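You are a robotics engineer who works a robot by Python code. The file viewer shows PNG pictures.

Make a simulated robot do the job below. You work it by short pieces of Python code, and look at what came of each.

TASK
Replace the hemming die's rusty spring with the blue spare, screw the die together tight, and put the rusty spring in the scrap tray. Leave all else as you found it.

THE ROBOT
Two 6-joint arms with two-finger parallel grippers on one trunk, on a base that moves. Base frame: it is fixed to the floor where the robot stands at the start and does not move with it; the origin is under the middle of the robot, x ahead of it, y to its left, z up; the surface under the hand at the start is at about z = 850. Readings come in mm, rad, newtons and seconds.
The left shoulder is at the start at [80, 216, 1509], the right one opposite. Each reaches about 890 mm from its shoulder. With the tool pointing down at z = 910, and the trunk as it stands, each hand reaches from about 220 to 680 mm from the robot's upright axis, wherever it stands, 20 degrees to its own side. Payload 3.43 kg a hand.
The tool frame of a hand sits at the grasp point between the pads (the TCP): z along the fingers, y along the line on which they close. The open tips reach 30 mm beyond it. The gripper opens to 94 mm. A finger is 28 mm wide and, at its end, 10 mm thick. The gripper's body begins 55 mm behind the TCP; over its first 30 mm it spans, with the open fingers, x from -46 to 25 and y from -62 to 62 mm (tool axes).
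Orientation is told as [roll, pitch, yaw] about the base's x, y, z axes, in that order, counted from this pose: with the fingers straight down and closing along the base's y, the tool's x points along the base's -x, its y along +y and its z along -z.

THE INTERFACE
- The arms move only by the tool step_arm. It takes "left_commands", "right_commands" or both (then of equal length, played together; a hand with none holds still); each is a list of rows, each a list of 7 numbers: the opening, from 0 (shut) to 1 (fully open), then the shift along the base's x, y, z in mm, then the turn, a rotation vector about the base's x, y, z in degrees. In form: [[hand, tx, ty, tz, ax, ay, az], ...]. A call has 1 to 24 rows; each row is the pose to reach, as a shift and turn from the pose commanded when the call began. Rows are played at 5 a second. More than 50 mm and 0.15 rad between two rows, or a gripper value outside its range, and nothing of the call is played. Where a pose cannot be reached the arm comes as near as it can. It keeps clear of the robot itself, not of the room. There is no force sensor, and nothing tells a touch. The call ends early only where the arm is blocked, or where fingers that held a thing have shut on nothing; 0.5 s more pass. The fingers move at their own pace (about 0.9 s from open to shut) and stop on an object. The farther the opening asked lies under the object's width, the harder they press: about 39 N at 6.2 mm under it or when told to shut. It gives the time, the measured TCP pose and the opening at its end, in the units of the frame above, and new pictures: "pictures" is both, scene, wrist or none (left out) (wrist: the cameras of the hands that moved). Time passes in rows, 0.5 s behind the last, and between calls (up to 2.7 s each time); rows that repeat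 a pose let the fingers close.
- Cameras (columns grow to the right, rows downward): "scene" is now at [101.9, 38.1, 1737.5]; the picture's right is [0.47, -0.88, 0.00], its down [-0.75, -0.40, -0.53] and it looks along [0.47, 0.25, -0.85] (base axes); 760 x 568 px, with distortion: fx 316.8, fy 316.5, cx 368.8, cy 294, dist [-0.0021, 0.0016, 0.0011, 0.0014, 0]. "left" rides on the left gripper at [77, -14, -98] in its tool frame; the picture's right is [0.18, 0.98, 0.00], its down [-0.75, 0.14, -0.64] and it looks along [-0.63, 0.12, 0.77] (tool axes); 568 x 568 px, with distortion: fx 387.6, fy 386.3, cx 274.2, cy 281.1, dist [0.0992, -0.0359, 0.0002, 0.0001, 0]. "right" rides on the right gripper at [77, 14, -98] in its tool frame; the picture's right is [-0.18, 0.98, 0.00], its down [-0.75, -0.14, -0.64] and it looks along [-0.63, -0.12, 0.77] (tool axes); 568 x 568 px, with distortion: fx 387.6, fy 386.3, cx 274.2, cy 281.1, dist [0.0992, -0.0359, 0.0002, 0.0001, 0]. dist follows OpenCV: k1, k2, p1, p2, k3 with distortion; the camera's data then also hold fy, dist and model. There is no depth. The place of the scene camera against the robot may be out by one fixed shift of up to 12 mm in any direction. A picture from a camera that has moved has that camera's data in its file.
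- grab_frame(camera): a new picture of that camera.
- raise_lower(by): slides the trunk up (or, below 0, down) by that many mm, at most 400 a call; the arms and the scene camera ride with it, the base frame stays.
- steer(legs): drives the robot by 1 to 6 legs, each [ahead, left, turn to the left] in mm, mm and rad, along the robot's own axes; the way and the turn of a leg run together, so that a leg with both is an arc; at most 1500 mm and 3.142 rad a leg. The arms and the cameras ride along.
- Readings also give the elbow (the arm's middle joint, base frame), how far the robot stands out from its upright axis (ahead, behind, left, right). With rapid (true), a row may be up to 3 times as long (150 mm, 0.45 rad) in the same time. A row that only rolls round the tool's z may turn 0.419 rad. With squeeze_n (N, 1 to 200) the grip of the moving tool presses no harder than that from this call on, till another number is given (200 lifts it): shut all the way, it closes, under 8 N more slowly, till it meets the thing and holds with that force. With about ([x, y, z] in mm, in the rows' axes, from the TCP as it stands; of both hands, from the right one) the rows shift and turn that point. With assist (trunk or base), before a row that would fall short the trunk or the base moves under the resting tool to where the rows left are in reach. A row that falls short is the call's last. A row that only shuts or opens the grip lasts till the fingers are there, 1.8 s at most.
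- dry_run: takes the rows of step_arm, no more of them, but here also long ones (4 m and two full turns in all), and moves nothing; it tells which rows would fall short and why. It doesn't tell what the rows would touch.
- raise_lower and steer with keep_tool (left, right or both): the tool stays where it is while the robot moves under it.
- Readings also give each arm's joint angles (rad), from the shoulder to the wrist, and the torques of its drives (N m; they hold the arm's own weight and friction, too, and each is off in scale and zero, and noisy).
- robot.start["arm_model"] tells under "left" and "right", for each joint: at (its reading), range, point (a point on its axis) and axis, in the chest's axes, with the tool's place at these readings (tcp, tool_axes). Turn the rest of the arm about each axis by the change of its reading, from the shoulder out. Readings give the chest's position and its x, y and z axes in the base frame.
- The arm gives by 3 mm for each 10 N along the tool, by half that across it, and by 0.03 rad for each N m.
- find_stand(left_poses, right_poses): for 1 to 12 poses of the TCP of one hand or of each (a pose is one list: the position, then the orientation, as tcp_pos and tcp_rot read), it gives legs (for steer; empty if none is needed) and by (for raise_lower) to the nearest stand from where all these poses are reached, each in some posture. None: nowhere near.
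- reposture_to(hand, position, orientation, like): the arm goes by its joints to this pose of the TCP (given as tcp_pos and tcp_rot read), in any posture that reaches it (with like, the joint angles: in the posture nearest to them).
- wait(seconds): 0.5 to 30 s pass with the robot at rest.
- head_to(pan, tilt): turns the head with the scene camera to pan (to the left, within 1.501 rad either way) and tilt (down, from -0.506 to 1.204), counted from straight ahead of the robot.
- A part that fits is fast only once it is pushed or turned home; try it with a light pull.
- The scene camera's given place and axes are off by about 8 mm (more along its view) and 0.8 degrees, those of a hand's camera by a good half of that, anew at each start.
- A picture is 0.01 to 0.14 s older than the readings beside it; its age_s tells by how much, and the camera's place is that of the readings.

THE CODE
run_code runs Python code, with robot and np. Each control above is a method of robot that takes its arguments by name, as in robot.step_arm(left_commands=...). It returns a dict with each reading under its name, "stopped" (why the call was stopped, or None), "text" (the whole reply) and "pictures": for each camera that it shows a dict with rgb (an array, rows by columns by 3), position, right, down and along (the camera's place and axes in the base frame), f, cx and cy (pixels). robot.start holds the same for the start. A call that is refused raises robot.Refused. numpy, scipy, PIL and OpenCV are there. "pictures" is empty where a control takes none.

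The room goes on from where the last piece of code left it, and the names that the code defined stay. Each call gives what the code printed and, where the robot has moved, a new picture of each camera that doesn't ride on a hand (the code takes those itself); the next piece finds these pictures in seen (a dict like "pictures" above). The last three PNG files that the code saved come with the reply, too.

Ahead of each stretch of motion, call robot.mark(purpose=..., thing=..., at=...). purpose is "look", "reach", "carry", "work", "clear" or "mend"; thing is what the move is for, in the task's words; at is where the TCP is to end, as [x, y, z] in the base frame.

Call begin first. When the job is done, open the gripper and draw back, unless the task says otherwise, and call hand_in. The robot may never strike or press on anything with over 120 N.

Request:
begin()

```text
The code runs in /workdir/runs/start0.
time_s: 0.0
left_tcp_pos: [458.7, 444.0, 1019.1]
left_tcp_rot: [-0.002, 0.0, 0.001]
left_opening: 94.1
left_joint angles: [0.545, 0.255, 0.0, 1.614, 0.0, -1.868, -0.545]
left_joint torques: [2.05, 12.25, -0.49, 6.04, 0.02, 0.06, -0.1]
left_elbow: [189.4, 281.7, 1165.6]
right_tcp_pos: [453.7, -81.1, 1052.9]
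right_tcp_rot: [-0.001, -0.001, 0.002]
right_opening: 94.0
right_joint angles: [-0.347, 0.161, 0.0, 1.854, 0.0, -2.011, 0.347]
right_joint torques: [1.3, 9.51, -1.13, 7.21, 0.09, -0.09, -0.21]
right_elbow: [168.7, -184.7, 1157.2]
trunk travel left (down, up): [-840.0, 0.0]
robot x, y, heading: [0.4, -3.2, 0.001]
stands out: [510.0, 332.0, 506.0, 305.0]
chest position: [-0.2, 0.7, 1508.1]
chest axes: [[1.0, 0.0, -0.0002], [0.0, 1.0, -0.0001], [0.0002, 0.0001, 1.0]]
head pan, tilt: [0.487, 1.011]
at 0 s; pictures: scene
```

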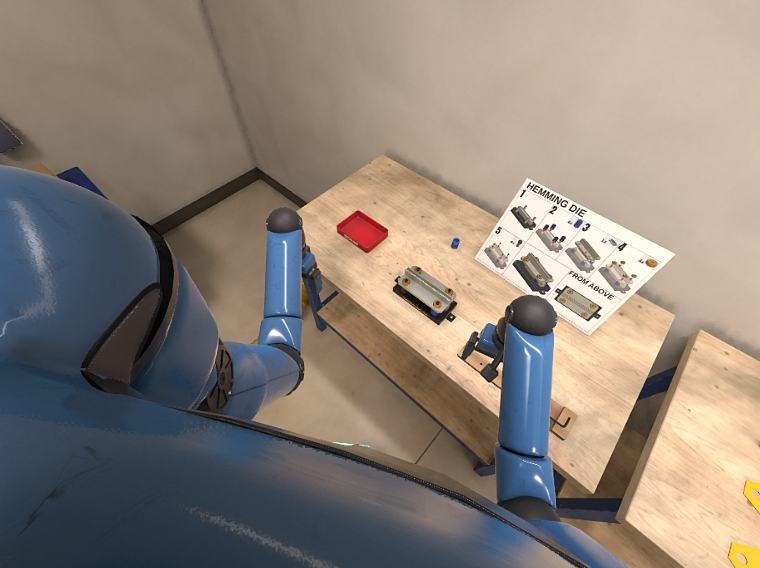

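```python
from PIL import Image
import cv2, json
print(robot.start.keys())
print(robot.start['text'])
print(json.dumps(robot.start['arm_model'],default=lambda o:np.array(o).tolist()))
p=robot.start['pictures']['scene']
print({k:v for k,v in p.items() if k!='rgb'})
def save(rgb,name,box=None,s=1):
    im=Image.fromarray(np.asarray(rgb).astype(np.uint8))
    if box: im=im.crop(box)
    if s!=1: im=im.resize((int(im.width*s),int(im.height*s)),Image.LANCZOS)
    im.save(name)
save(p['rgb'],'a.png',(460,165,690,345),5)
l=robot.grab_frame(camera='left')['pictures']['left']
r=robot.grab_frame(camera='right')['pictures']['right']
save(l['rgb'],'l.png',s=1.5);save(r['rgb'],'r.png',s=1.5)
```

```text
dict_keys(['stopped', 'text', 'time_s', 'left_tcp_pos', 'left_tcp_rot', 'left_opening', 'left_joint angles', 'left_joint torques', 'left_elbow', 'right_tcp_pos', 'right_tcp_rot', 'right_opening', 'right_joint angles', 'right_joint torques', 'right_elbow', 'trunk travel left (down, up)', 'robot x, y, heading', 'stands out', 'chest position', 'chest axes', 'head pan, tilt', 'pictures', 'arm_model'])
time_s: 0.0
left_tcp_pos: [458.7, 444.0, 1019.1]
left_tcp_rot: [-0.002, 0.0, 0.001]
left_opening: 94.1
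left_joint angles: [0.545, 0.255, 0.0, 1.614, 0.0, -1.868, -0.545]
left_joint torques: [2.05, 12.25, -0.49, 6.04, 0.02, 0.06, -0.1]
left_elbow: [189.4, 281.7, 1165.6]
right_tcp_pos: [453.7, -81.1, 1052.9]
right_tcp_rot: [-0.001, -0.001, 0.002]
right_opening: 94.0
right_joint angles: [-0.347, 0.161, 0.0, 1.854, 0.0, -2.011, 0.347]
right_joint torques: [1.3, 9.51, -1.13, 7.21, 0.09, -0.09, -0.21]
right_elbow: [168.7, -184.7, 1157.2]
trunk travel left (down, up): [-840.0, 0.0]
robot x, y, heading: [0.4, -3.2, 0.001]
stands out: [510.0, 332.0, 506.0, 305.0]
chest position: [-0.2, 0.7, 1508.1]
chest axes: [[1.0, 0.0, -0.0002], [0.0, 1.0, -0.0001], [0.0002, 0.0001, 1.0]]
head pan, tilt: [0.487, 1.011]
{"left": {"at": [0.54419, 0.25464, 0.0, 1.61373, 0.0, -1.86837, -0.54419], "range": [[-1.8675, 1.8675], [-1.15192, 2.16421], [0.0, 0.0], [0.03491, 2.56563], [-2.86234, 2.86234], [-2.00713, 2.00713], [-3.00197, 3.00197]], "point": [[79.7, 215.5, 102.1], [79.7, 215.5, 0.2], [103.2, 229.7, -105.0], [188.5, 281.4, -341.2], [280.9, 337.3, -346.7], [457.6, 444.2, -283.4], [457.6, 444.2, -353.4]], "axis": [[-0.0002, -0.0001, 1.0], [0.5177, -0.8555, 0.0], [0.0, 0.0, 0.0], [0.5177, -0.8555, 0.0], [-0.8179, -0.495, -0.2934], [0.5177, -0.8555, 0.0], [-0.0002, -0.0001, 1.0]], "slides": [false, false, false, false, false, false, false], "tcp": [457.6, 444.2, -488.4], "tool_axes": [[-1.0, 0.0, -0.0002], [0.0, 1.0, 0.0001], [0.0002, 0.0001, -1.0]]}, "right": {"at": [-0.34784, 0.16005, 0.0, 1.85267, 0.0, -2.00992, 0.34802], "range": [[-1.8675, 1.8675], [-1.15192, 2.16421], [0.0, 0.0], [0.03491, 2.56563], [-2.86234, 2.86234], [-2.00713, 2.00713], [-3.00197, 3.00197]], "point": [[79.7, -215.7, 102.1], [79.7, -215.7, 0.2], [96.0, -209.8, -107.1], [168.4, -183.6, -351.7], [269.7, -146.8, -341.6], [453.1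, -80.3, -249.2], [453.3, -80.2, -319.2]], "axis": [[0.0002, 0.0001, -1.0], [0.3409, -0.9401, 0.0], [0.0, 0.0, 0.0], [0.3409, -0.9401, 0.0], [0.8496, 0.3081, 0.428], [0.3409, -0.9401, 0.0001], [0.0029, 0.001, -1.0]], "slides": [false, false, false, false, false, false, false], "tcp": [453.7, -80.1, -454.2], "tool_axes": [[-1.0, 0.0001, -0.0029], [0.0001, 1.0, 0.001], [0.0029, 0.001, -1.0]]}}
{'position': array([ 101.9,   38.1, 1737.5]), 'right': array([ 0.4684, -0.8835,  0.    ]), 'down': array([-0.7483, -0.3967, -0.5317]), 'along': array([ 0.4698,  0.2491, -0.8469]), 'f': 316.8, 'cx': 368.8, 'cy': 294.0, 'fy': 316.5, 'dist': array([-0.0021,  0.0016,  0.0011,  0.0014,  0.    ]), 'model': 'radial', 'age_s': 0.036}
at 0 s; pictures: a.png, l.png, r.png
```

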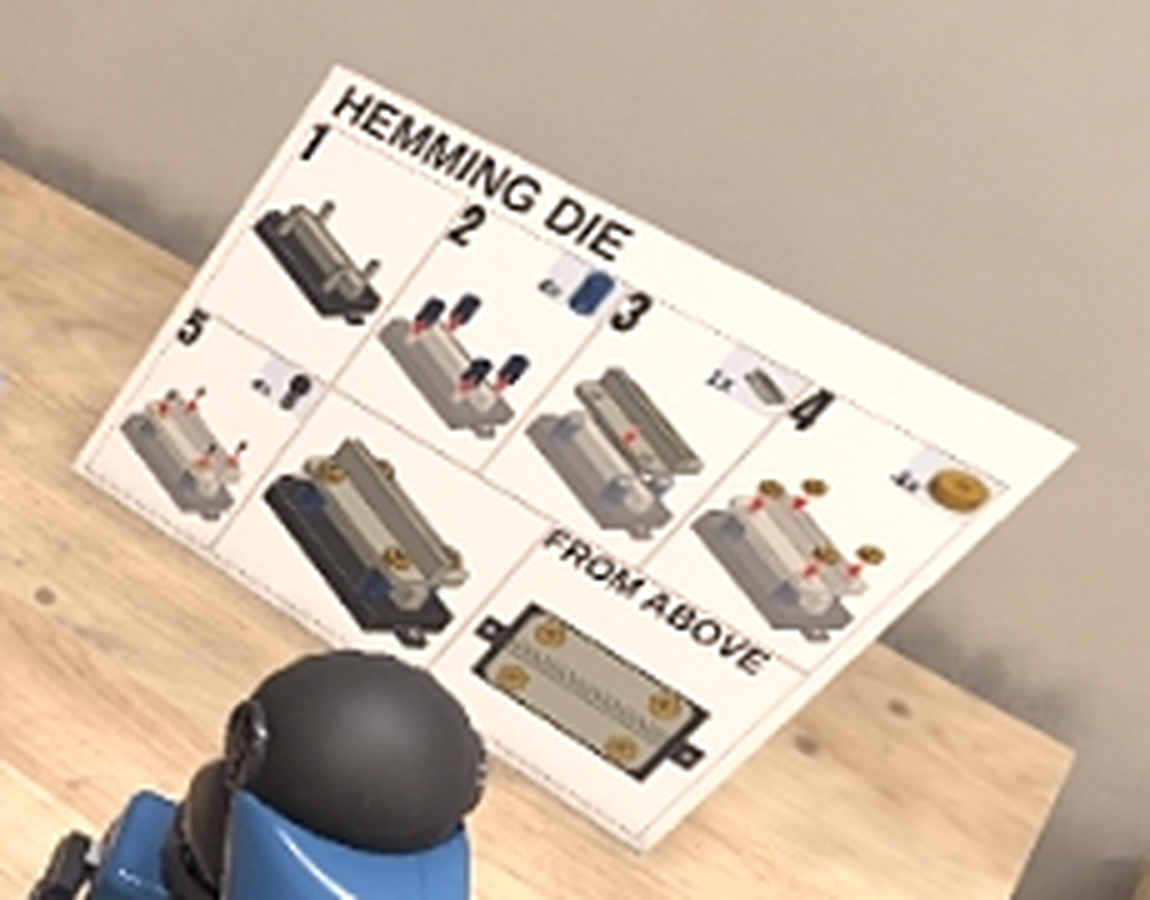

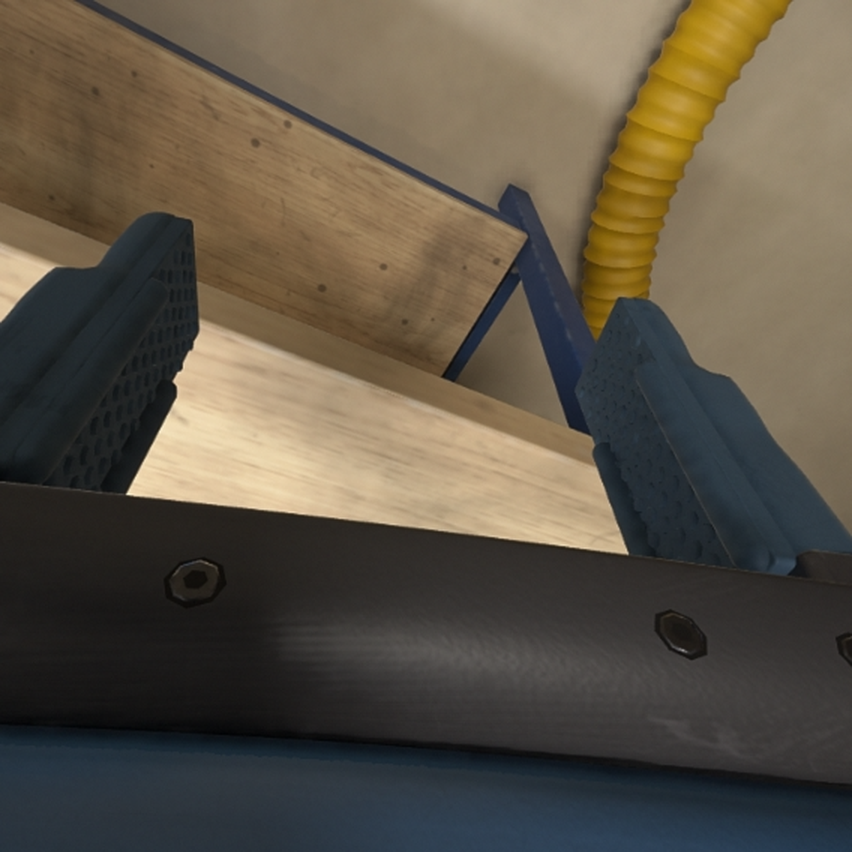

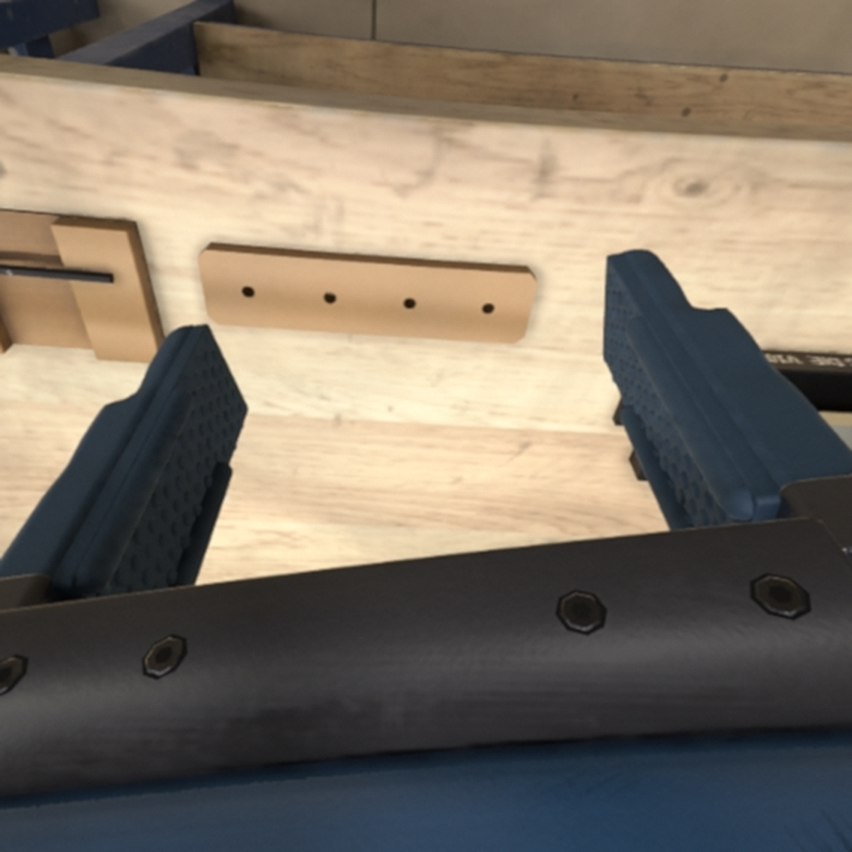

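```python
save(p['rgb'],'a.png',(380,250,470,335),12)
save(p['rgb'],'b.png',(440,310,600,460),6)
save(p['rgb'],'c.png',(320,190,480,290),6)
def ray(c,u,v):
    K=np.array([[c['f'],0,c['cx']],[0,c.get('fy',c['f']),c['cy']],[0,0,1]])
    x,y=cv2.undistortPointsIter(np.array([[[u,v]]],float),K,np.array(c['dist'],float),None,None,(3,50,1e-9)).ravel()
    d=np.array(c['along'])+x*np.array(c['right'])+y*np.array(c['down'])
    return np.array(c['position'],float),d/np.linalg.norm(d)
def onz(c,u,v,z):
    o,d=ray(c,u,v); return o+d*(z-o[2])/d[2]
def proj(c,P):
    P=np.atleast_2d(np.array(P,float))-np.array(c['position'])
    R=np.array([c['right'],c['down'],c['along']])
    K=np.array([[c['f'],0,c['cx']],[0,c.get('fy',c['f']),c['cy']],[0,0,1]])
    return cv2.projectPoints(P@R.T,np.zeros(3),np.zeros(3),K,np.array(c['dist'],float))[0].reshape(-1,2)
def tri(obs):
    A=np.zeros((3,3));b=np.zeros(3);rs=[]
    for c,u,v in obs:
        o,d=ray(c,u,v);M=np.eye(3)-np.outer(d,d);A+=M;b+=M@o;rs.append((o,M))
    X=np.linalg.solve(A,b)
    return X,[round(float(np.linalg.norm(M@(X-o))),2) for o,M in rs]
np.set_printoptions(precision=2,suppress=True)
for n,(u,v) in dict(tray=(362,232),spring=(455,247),die=(425,300),c1=(385,155),c2=(300,210),c3=(675,315),c4=(593,493),key=(560,420),sheet1=(474,258),sheet2=(588,336)).items(): print(n,onz(p,u,v,850))
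for u,v in [(248,291),(329,297),(409,303),(488,308),(112,277)]: print(onz(r,u/1.5,v/1.5,860))
```

```text
tray [826.58 451.45 850.  ]
spring [920.54 116.48 850.  ]
die [659.78 126.11 850.  ]
c1 [1293.2   586.27  850.  ]
c2 [814.95 726.04 850.  ]
c3 [ 979.9  -593.74  850.  ]
c4 [ 351.14 -429.58  850.  ]
key [ 483.38 -330.93  850.  ]
sheet1 [903.62  39.4  850.  ]
sheet2 [ 773.84 -361.57  850.  ]
[ 510.69 -179.69  860.  ]
[ 521.85 -137.51  860.  ]
[533.43 -94.88 860.  ]
[544.72 -52.1  860.  ]
[ 491.05 -246.45  860.  ]
at 0 s; pictures: a.png, b.png, c.png
```

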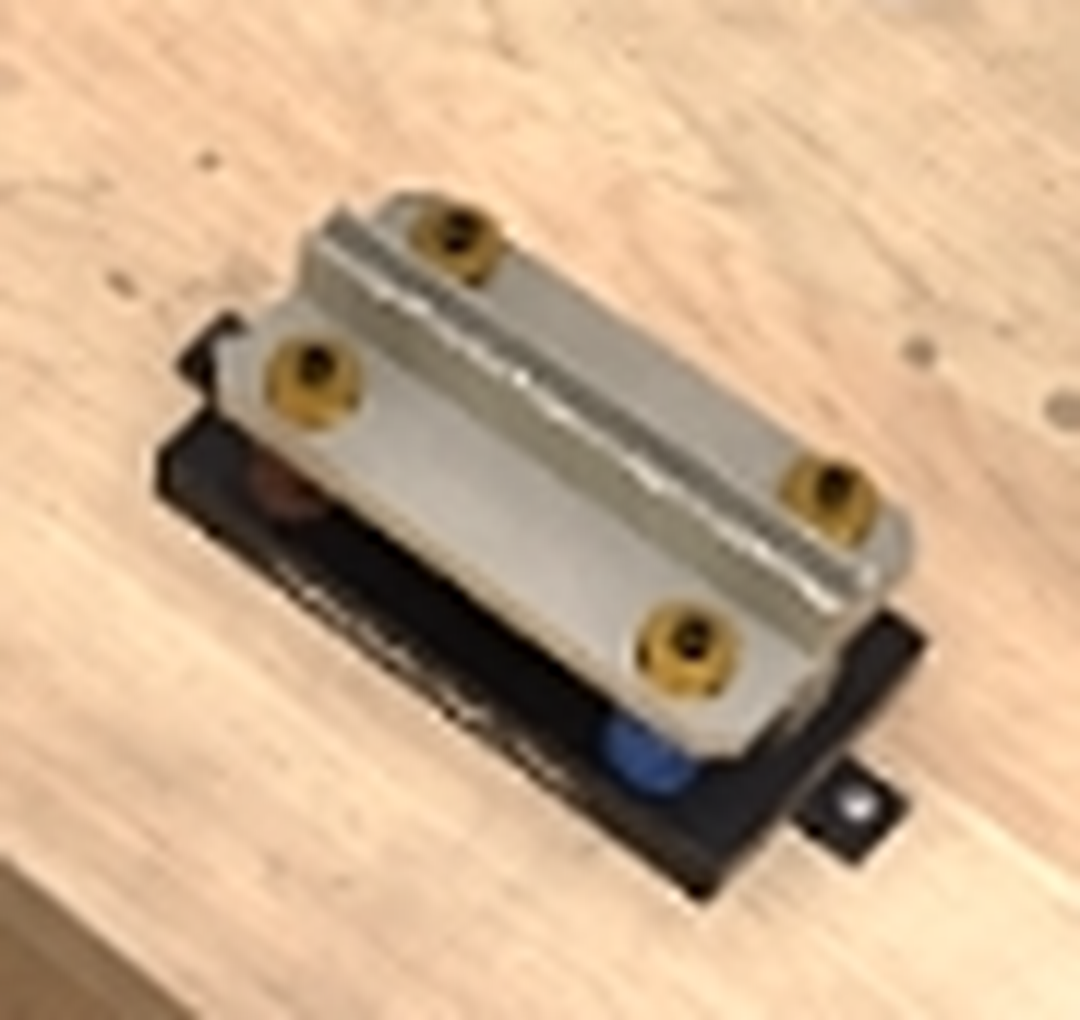

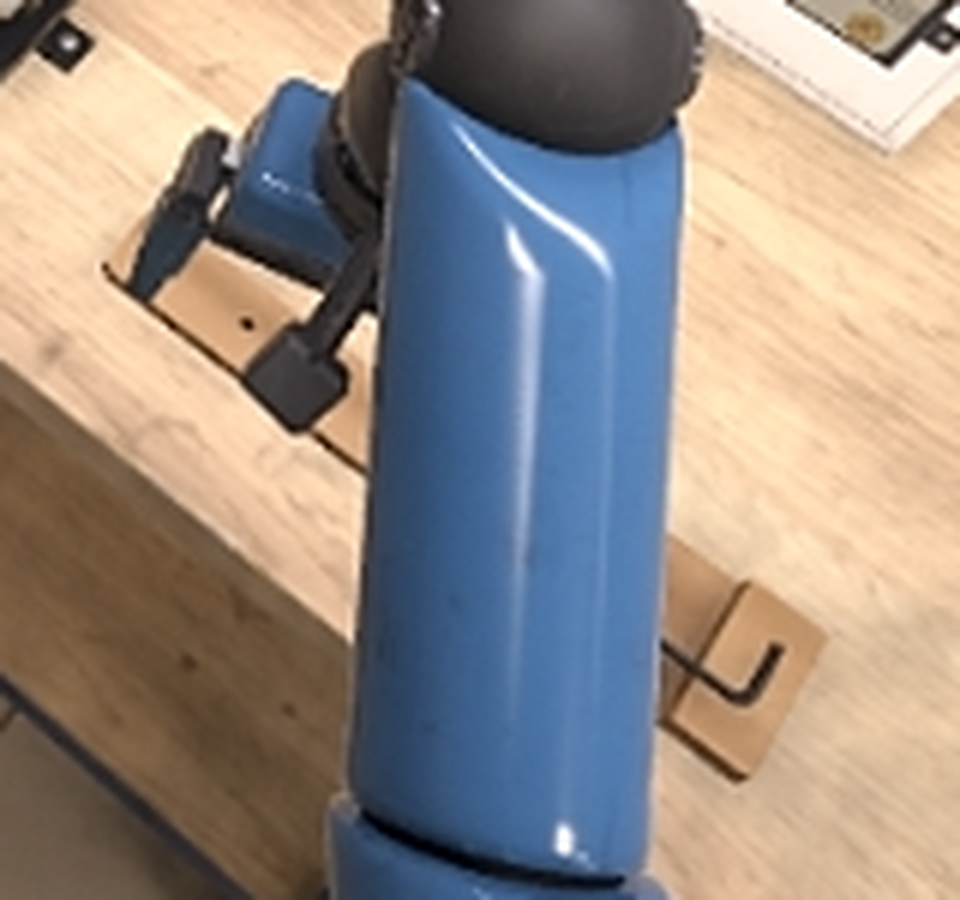

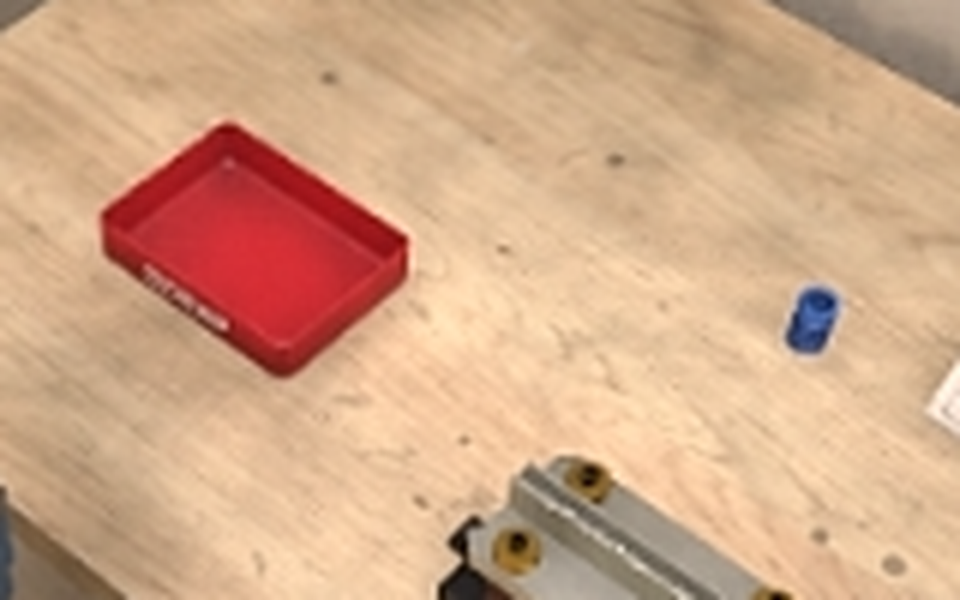

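```python
for uv in [(409,303),(488,308)]:
    print(tri([(p,440+247/6-.5,310+323/6-.5),(r,uv[0]/1.5,uv[1]/1.5)]))
print('hose',[onz(l,u/1.5,v/1.5,50) for u,v in [(740,0),(670,130),(615,300)]])
print('leg foot',onz(l,512/1.5,187/1.5,0), 'floor corners',onz(l,100,0,0),onz(l,567,0,0))
print('edge L',[onz(l,u/1.5,v/1.5,850) for u,v in [(0,243),(200,320),(590,465)]])
print('edge R',[onz(r,u/1.5,v/1.5,850) for u,v in [(0,72),(400,116),(850,141)]])
print('edge S',[onz(p,u,v,850) for u,v in [(330,277),(400,338),(490,412),(593,493)]])
save(p['rgb'],'a.png',(230,140,700,520),2.5)
```

```text
(array([505.93, -89.63, 911.68]), [0.09, 0.09])
(array([ 421.02,  -62.62, 1080.45]), [2.3, 2.3])
hose [array([392.13, 912.4 ,  50.  ]), array([564.86, 896.36,  50.  ]), array([869.91, 937.89,  50.  ])]
leg foot [709.17 680.16   0.  ] floor corners [554.83  59.54   0.  ] [ 366.26 1096.14    0.  ]
edge L [array([530.66, 264.54, 850.  ]), array([554.22, 351.1 , 850.  ]), array([615.99, 589.46, 850.  ])]
edge R [array([ 399.24, -249.49,  850.  ]), array([444.42, -82.29, 850.  ]), array([496.75, 120.05, 850.  ])]
edge S [array([592.79, 448.83, 850.  ]), array([498.96, 141.29, 850.  ]), array([ 416.4 , -162.09,  850.  ]), array([ 351.14, -429.58,  850.  ])]
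at 0 s; pictures: a.png
```

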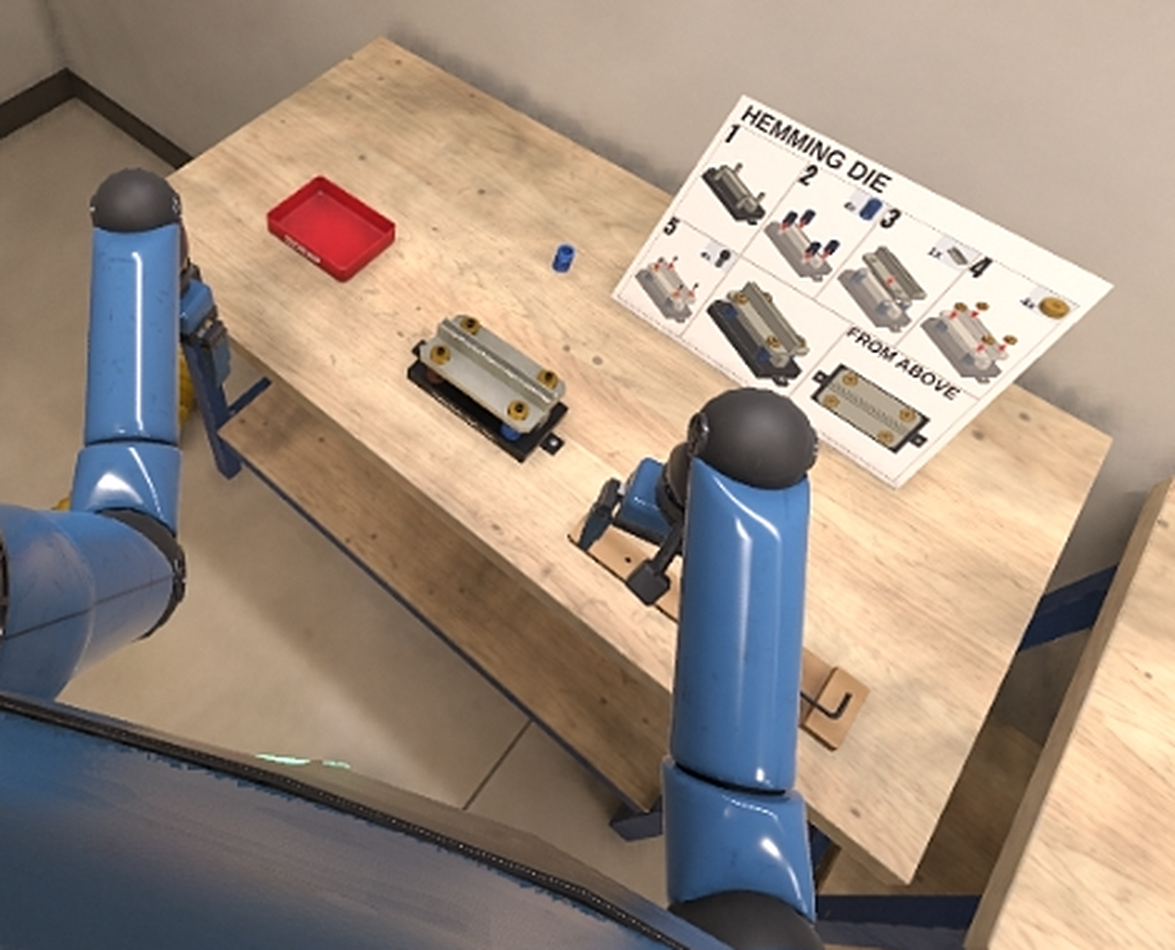

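```python
save(p['rgb'],'a.png',(250,400,500,520),5)
for z in (200,300,400,1400):
    print(z,[onz(p,u,v,z) for u,v in [(335,443),(370,446),(410,457),(450,475)]])
print('legs',onz(p,478,473,0),onz(p,321,331,0))
th=-0.257
from scipy.spatial.transform import Rotation as Rot
print(robot.find_stand(left_poses=[[920,116,890,0,0,th],[826,451,900,0,0,th],[660,126,1030,0,0,th]],right_poses=[[483,-300,890,0,0,th],[700,190,1040,0,0,th],[527,-116,900,0,0,th]])['text'])
```

```text
200 [array([196.81, 258.18, 200.  ]), array([258.84, 115.89, 200.  ]), array([301.88, -57.02, 200.  ]), array([ 318.98, -233.14,  200.  ])]
300 [array([190.64, 243.87, 300.  ]), array([248.63, 110.83, 300.  ]), array([288.88, -50.83, 300.  ]), array([ 304.86, -215.5 ,  300.  ])]
400 [array([184.46, 229.55, 400.  ]), array([238.42, 105.77, 400.  ]), array([275.87, -44.64, 400.  ]), array([ 290.74, -197.86,  400.  ])]
1400 [array([ 122.73,   86.41, 1400.  ]), array([ 136.35,   55.18, 1400.  ]), array([ 145.8 ,   17.22, 1400.  ]), array([ 149.55,  -21.44, 1400.  ])]
legs [ 417.83 -383.41    0.  ] [697.5  680.52   0.  ]
legs: None
by: None
at 0 s; pictures: scene, a.png
```

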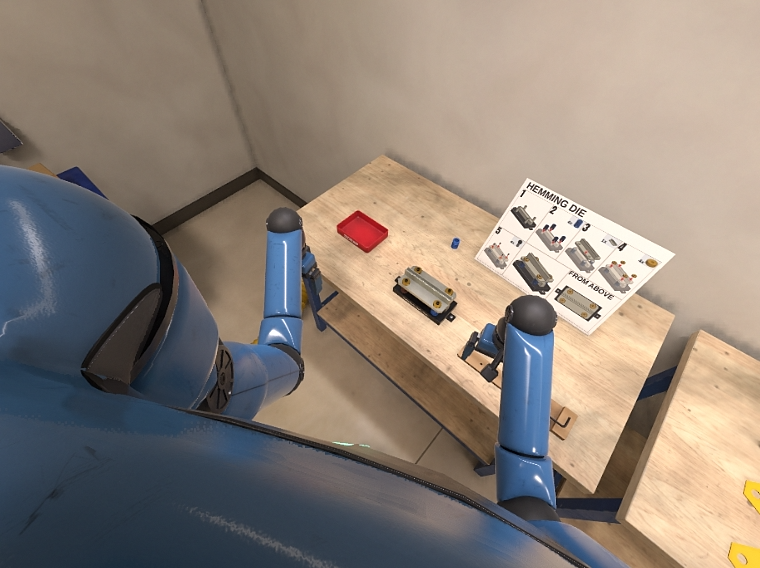

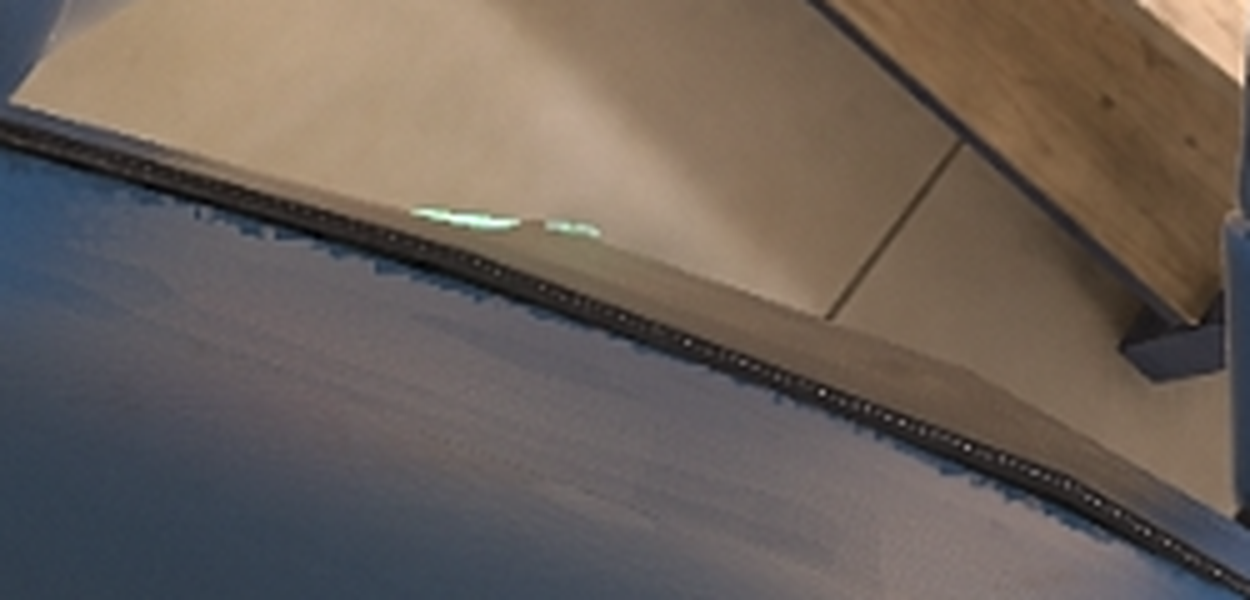

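```python
th=-0.257
N=np.array([np.cos(th),np.sin(th),0]);T=np.array([-np.sin(th),np.cos(th),0]);Z=np.array([0,0,1.])
def W(a,b,z): return a*N+b*T+z*Z
def AB(P): P=np.array(P); return np.array([P@N,P@T,P@Z]).T
P=W(125,400,0)
M=np.array([[np.sin(th)/th,-(1-np.cos(th))/th],[(1-np.cos(th))/th,np.sin(th)/th]])
v=np.linalg.solve(M,P[:2]);print(P,v)
p0,l0,r0=p,l,r
robot.mark(purpose='reach',thing='hemming die',at=W(579,319,1053).tolist())
o=robot.steer(legs=[[float(v[0]),float(v[1]),th]]);print(o['text'])
p1=o['pictures']['scene']
o=robot.head_to(pan=-0.35,tilt=1.1);print(o['text'])
p2=o['pictures']['scene']
r1=robot.grab_frame(camera='right')['pictures']['right']
save(r1['rgb'],'r.png',s=2)
```

```text
[222.57 355.09   0.  ] [175.71 381.73]
time_s: 3.1
left_tcp_pos: [781.3, 670.8, 1018.7]
left_tcp_rot: [-0.003, -0.001, -0.256]
left_opening: 94.1
left_joint angles: [0.545, 0.255, 0.0, 1.614, 0.0, -1.868, -0.545]
left_joint torques: [1.98, 12.63, -0.35, 5.71, 0.06, 0.0, -0.14]
left_elbow: [477.7, 576.5, 1168.1]
right_tcp_pos: [644.1, 163.9, 1054.0]
right_tcp_rot: [-0.001, -0.001, -0.257]
right_opening: 94.0
right_joint angles: [-0.347, 0.161, 0.0, 1.854, 0.0, -2.011, 0.347]
right_joint torques: [1.29, 9.93, -1.25, 7.22, 0.04, -0.13, -0.19]
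right_elbow: [341.5, 134.8, 1158.1]
trunk travel left (down, up): [-840.0, 0.0]
robot x, y, heading: [222.0, 352.9, -0.26]
stands out: [511.0, 404.0, 508.0, 367.0]
chest position: [225.9, 356.4, 1507.5]
chest axes: [[0.9673, -0.2537, -0.0008], [0.2537, 0.9673, -0.0014], [0.0012, 0.0012, 1.0]]
head pan, tilt: [0.487, 1.011]
time_s: 4.7
left_tcp_pos: [779.3, 668.6, 1019.6]
left_tcp_rot: [-0.001, -0.001, -0.256]
left_opening: 94.1
left_joint angles: [0.545, 0.255, 0.0, 1.614, 0.0, -1.868, -0.545]
left_joint torques: [2.02, 12.36, -0.37, 5.95, 0.04, 0.04, -0.11]
left_elbow: [477.7, 576.5, 1168.1]
right_tcp_pos: [642.4, 162.7, 1054.5]
right_tcp_rot: [-0.001, -0.001, -0.257]
right_opening: 94.0
right_joint angles: [-0.347, 0.161, 0.0, 1.854, 0.0, -2.011, 0.347]
right_joint torques: [1.42, 9.61, -0.65, 7.5, 0.09, -0.07, -0.18]
right_elbow: [341.5, 134.8, 1158.1]
trunk travel left (down, up): [-840.0, 0.0]
robot x, y, heading: [221.8, 352.7, -0.26]
stands out: [510.0, 404.0, 506.0, 367.0]
chest position: [224.3, 354.8, 1508.8]
chest axes: [[0.9672, -0.2539, -0.0001], [0.2539, 0.9672, 0.0], [0.0001, 0.0, 1.0]]
head pan, tilt: [-0.351, 1.101]
at 5 s; pictures: scene, r.png
```

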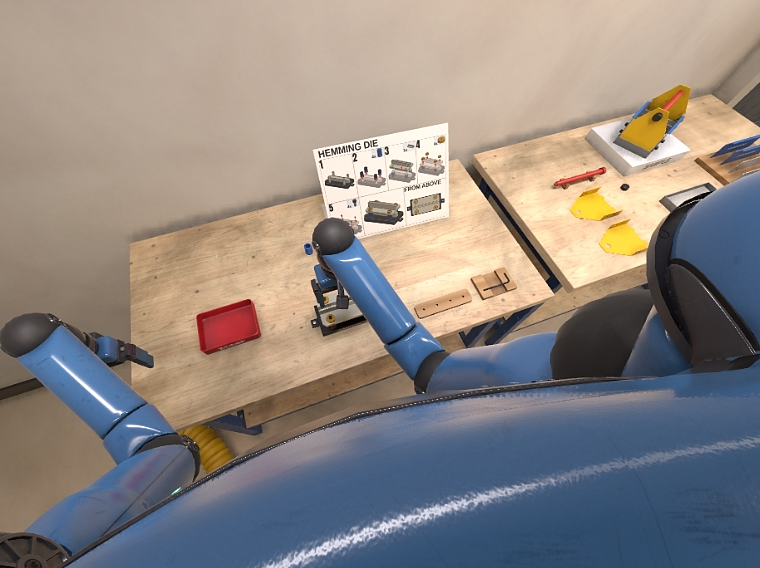

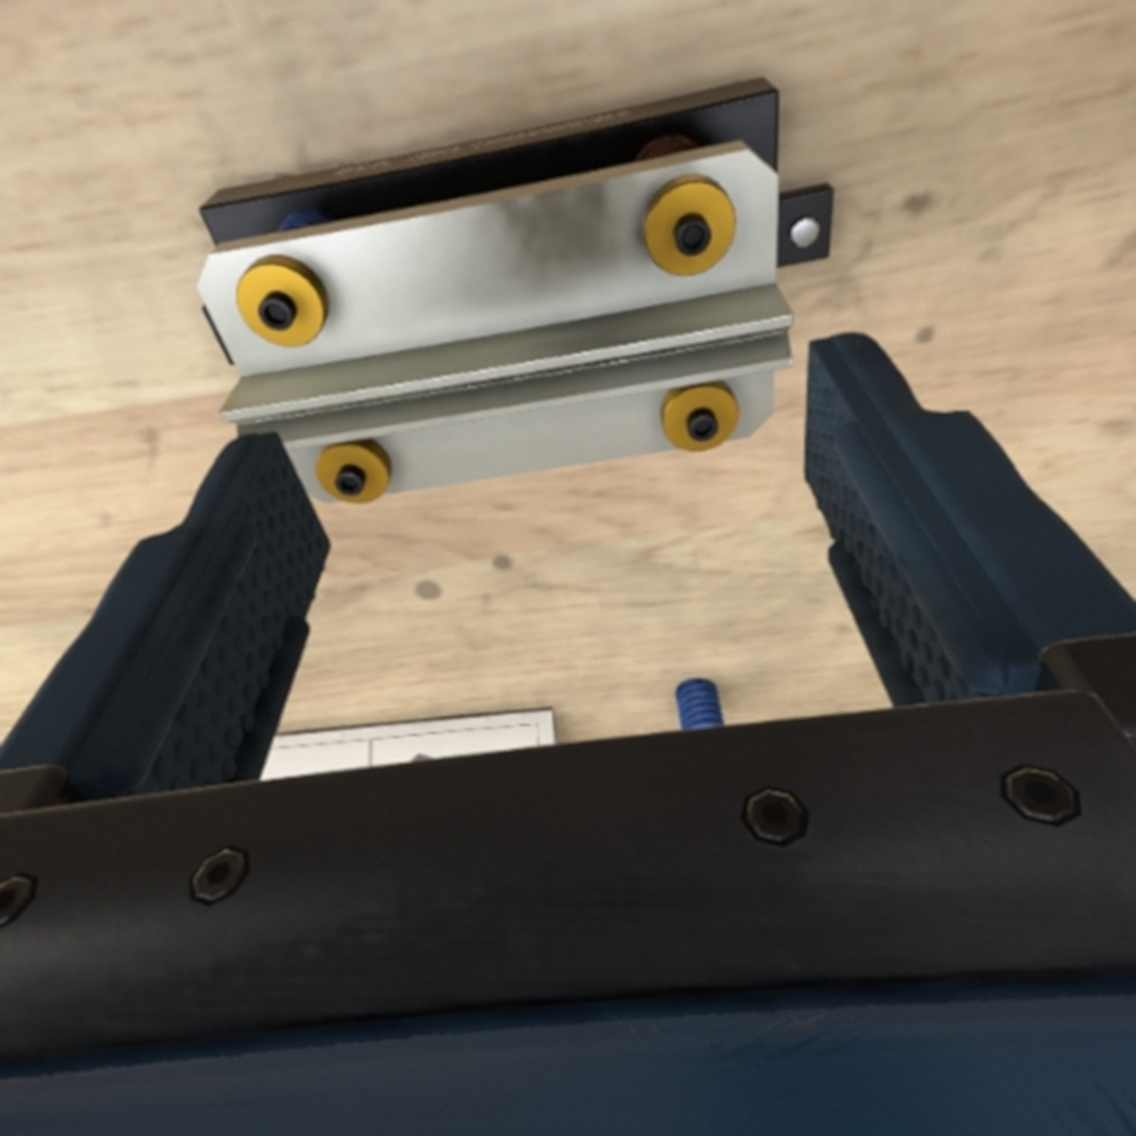

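```python
def grab(cam,n=4):
    ps=[robot.grab_frame(camera=cam) for i in range(n)]
    c=dict(ps[-1]['pictures'][cam]); c['rgb']=np.mean([q['pictures'][cam]['rgb'].astype(float) for q in ps],0)
    c['rd']={k:v for k,v in ps[-1].items() if k!='pictures'}
    return c
r1=grab('right',6);p2=grab('scene',6)
print(r1['rd'])
print({k:v for k,v in r1.items() if k not in('rgb','rd')})
def gam(x,g=0.6): return 255*(np.clip(x,0,255)/255)**g
def tiles(c,pts,h,s,name,g=0.6,cols=2):
    ims=[]
    for u,v in pts:
        M=np.array([[s,0,-(u-h)*s],[0,s,-(v-h)*s]],float)
        ims.append(cv2.warpAffine(gam(c['rgb'],g).astype(np.float32),M,(int(2*h*s),int(2*h*s)),flags=cv2.INTER_CUBIC))
    while len(ims)%cols: ims.append(ims[0]*0)
    save(np.clip(np.vstack([np.hstack(ims[i:i+cols]) for i in range(0,len(ims),cols)]),0,255),name)
tiles(r1,[(139,153),(345,115),(175,238),(350,211)],26,10,'a.png')
save(p2['rgb'],'b.png',(405,255,530,330),9)
save(p2['rgb'],'c.png',(305,115,460,245),7)
```

```text
{'stopped': None, 'text': 'taken', 'taken': ''}
{'position': array([ 573.8,  196.6, 1151.3]), 'right': array([0.43, 0.9 , 0.  ]), 'down': array([ 0.69, -0.33,  0.65]), 'along': array([ 0.58, -0.28, -0.76]), 'f': 387.6, 'cx': 274.2, 'cy': 281.1, 'fy': 386.3, 'dist': array([ 0.1 , -0.04,  0.  ,  0.  ,  0.  ]), 'model': 'radial', 'age_s': 0.029}
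at 5 s; pictures: a.png, b.png, c.png
```

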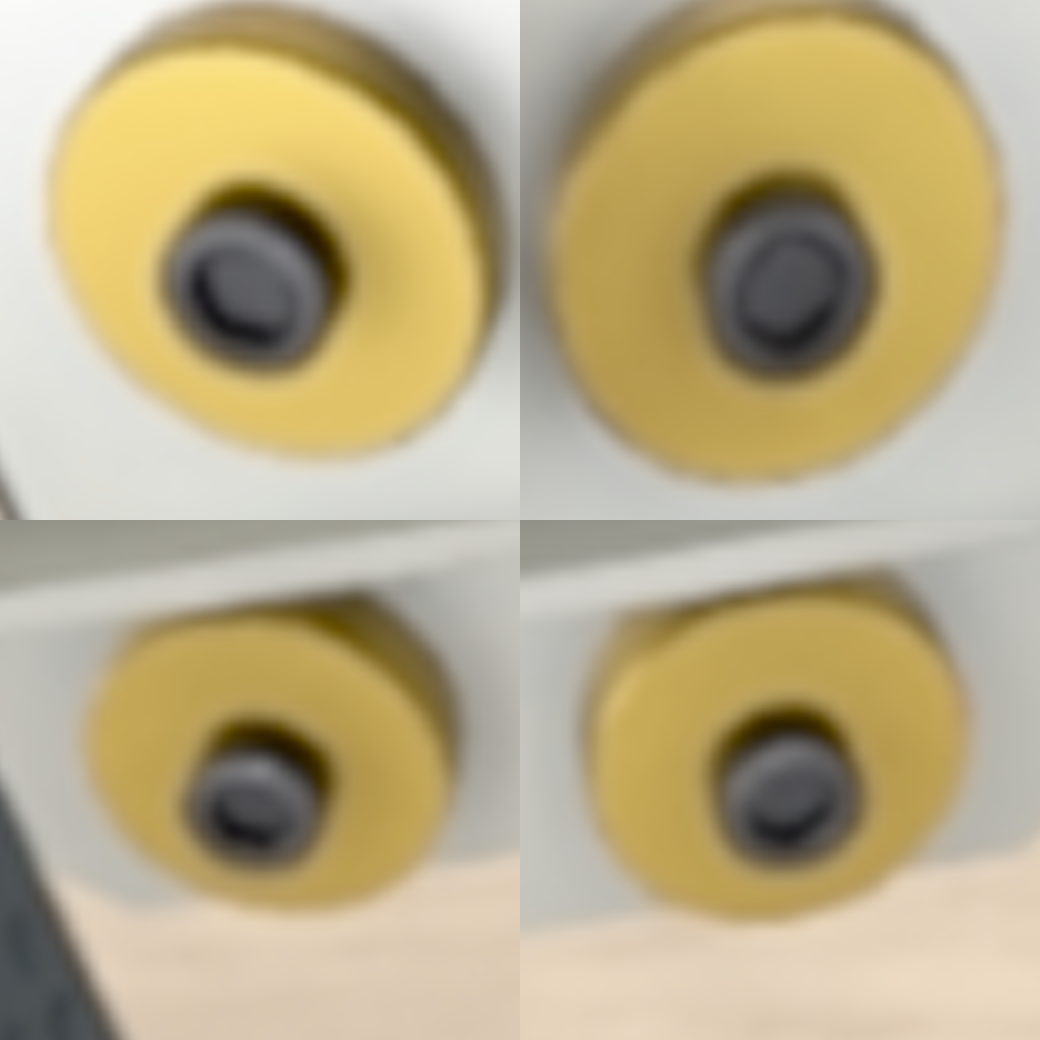

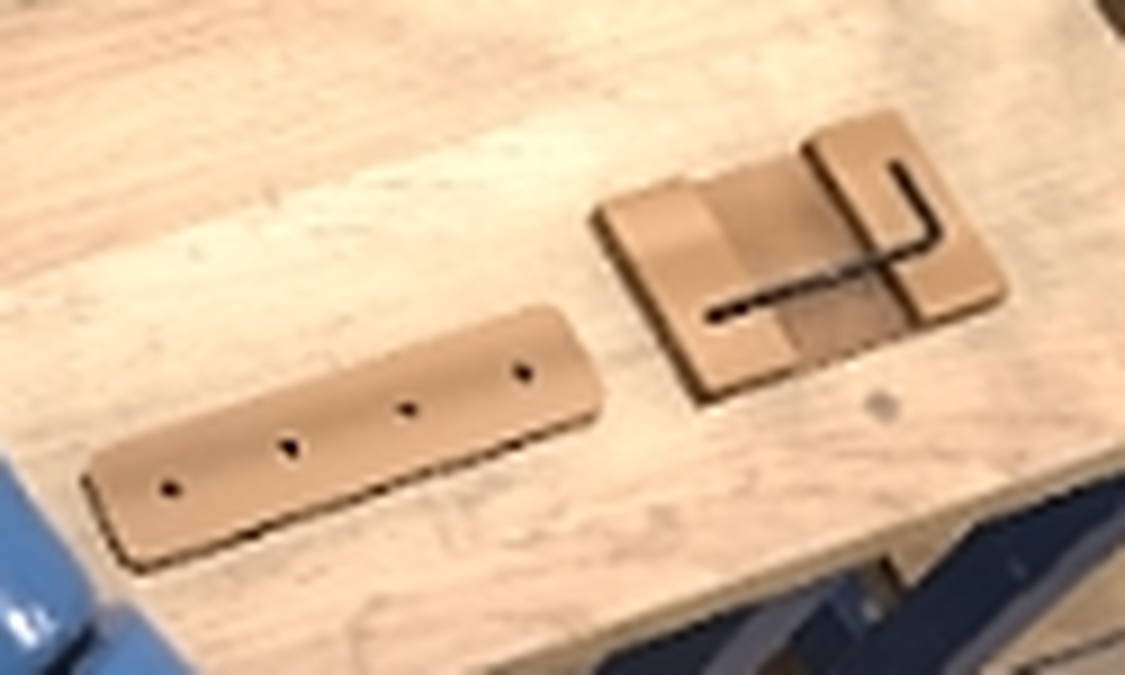

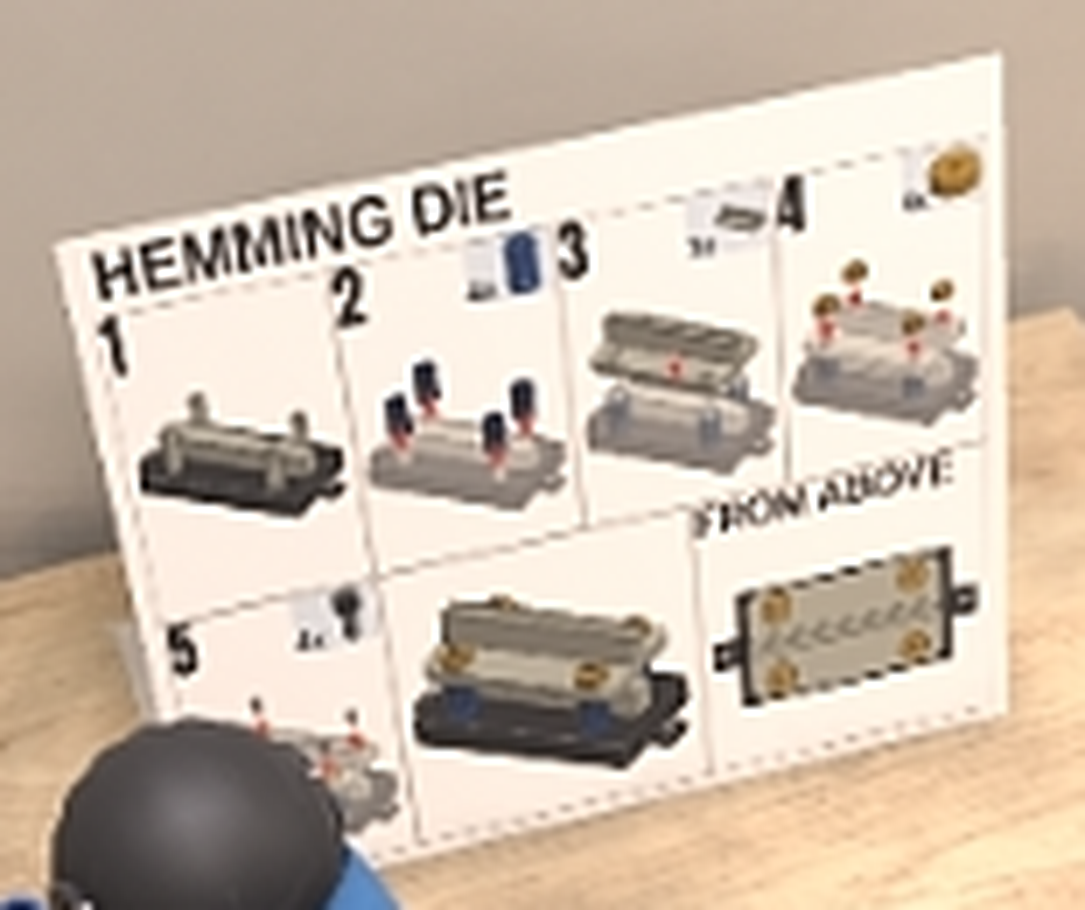

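```python
def zc(x0,y0,s,u,v): return (x0+(u+.5)/s-.5,y0+(v+.5)/s-.5)
def tl(pt,h,s,u,v): return (pt[0]-h+(u%(2*h*s))/s,pt[1]-h+(v%(2*h*s))/s)
S={}
for n,pt,uv,uvs in [('NR',(139,153),(246,295),(692,637)),('NL',(345,115),(790,287),(318,362)),('FR',(175,238),(252,812),(835,483)),('FL',(350,211),(790,805),(460,228))]:
    X,e=tri([(r1,*tl(pt,26,10,*uv)),(p0,*zc(380,250,12,*uvs))]);S[n]=X;print(n,X,AB(X),e)
for n,a,b in [('h1',(248,291),(523,373)),('h2',(329,297),(407,409)),('h3',(409,303),(290,447)),('h4',(488,308),(170,488)),('keytip',(112,277),(708,318)),('knot',(690,187),None),('restcorner',(135,222),(706,403))]:
    if b is None: continue
    X,e=tri([(r0,*zc(0,0,1.5,*a)),(p2,*zc(405,255,9,*b))]);print(n,X,AB(X),e)
for n,a,b in [('keyshort',(776,646),(897,162)),('keycorner',(748,700),(938,238))]:
    X,e=tri([(p0,*zc(440,310,6,*a)),(p2,*zc(405,255,9,*b))]);print(n,X,AB(X),e)
for n,a,b in [('knot1',(427,589),(1063,408)),('knot2',(502,563),(918,352)),('knot3',(925,333),(208,160)),('knot4',(915,203),(120,283)),('ribNR',(221,412),(826,607)),('ribNL',(791,318),(305,250)),('baseNR',(201,209),(708,878)),('baseNL',(778,91),(157,450)),('plateNL',(746,148),(222,402))]:
    X,e=tri([(r1,*zc(0,0,2,*a)),(p0,*zc(380,250,12,*b))]);print(n,X,AB(X),e)
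X,e=tri([(p0,456,240),(p2,308,246)]);print('spare top',X,AB(X),e)
print(tri([(p0,362,232),(p2,229,326)]))
```

```text
NR [624.4   82.68 921.78] [582.87 238.68 921.78] [1.15, 1.15]
NL [660.05 201.77 914.81] [587.09 362.91 914.81] [0.61, 0.61]
FR [683.21  67.44 923.6 ] [643.63 238.88 923.6 ] [1.12, 1.12]
FL [723.02 185.99 910.53] [652.   363.66 910.53] [1.3, 1.3]
h1 [ 505.62 -175.13  868.65] [533.53 -40.86 868.65] [1.34, 1.34]
h2 [ 518.7  -135.78  864.24] [536.18   0.52 864.24] [1.04, 1.04]
h3 [530.32 -94.06 863.97] [536.81  43.83 863.97] [0.86, 0.86]
h4 [541.9  -51.88 862.96] [537.29  87.56 862.96] [0.95, 0.95]
keytip [ 481.73 -231.3   883.29] [ 524.7  -101.25  883.29] [0.58, 0.58]
restcorner [ 459.29 -208.95  881.31] [497.32 -85.34 881.31] [0.03, 0.03]
keyshort [ 494.27 -343.56  863.1 ] [ 565.36 -206.64  863.1 ] [1.6, 1.6]
keycorner [ 466.16 -337.39  858.79] [ 536.61 -207.82  858.79] [3.15, 3.15]
knot1 [791.95  22.45 848.26] [760.23 223.01 848.26] [1.9, 1.9]
knot2 [794.21  65.12 845.34] [751.57 264.85 845.34] [2.56, 2.56]
knot3 [781.07 282.74 815.01] [683.55 471.98 815.01] [0.98, 0.98]
knot4 [715.95 281.94 831.12] [620.78 454.66 831.12] [1.04, 1.04]
ribNR [638.44  55.95 937.27] [603.25 216.39 937.27] [1.5, 1.5]
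ribNL [707.98 224.38 892.63] [627.7  396.96 892.63] [0.08, 0.08]
baseNR [597.24  55.08 863.31] [563.63 205.08 863.31] [2.34, 2.34]
baseNL [650.39 240.46 858.79] [567.91 397.88 858.79] [1.0, 1.0]
plateNL [651.58 223.83 892.15] [573.29 382.09 892.15] [0.76, 0.76]
spare top [928.08 122.1  877.35] [866.57 353.99 877.35] [0.08, 0.08]
(array([834.17, 454.93, 841.78]), [0.85, 0.85])
at 5 s; pictures: none, as the robot has not moved
```

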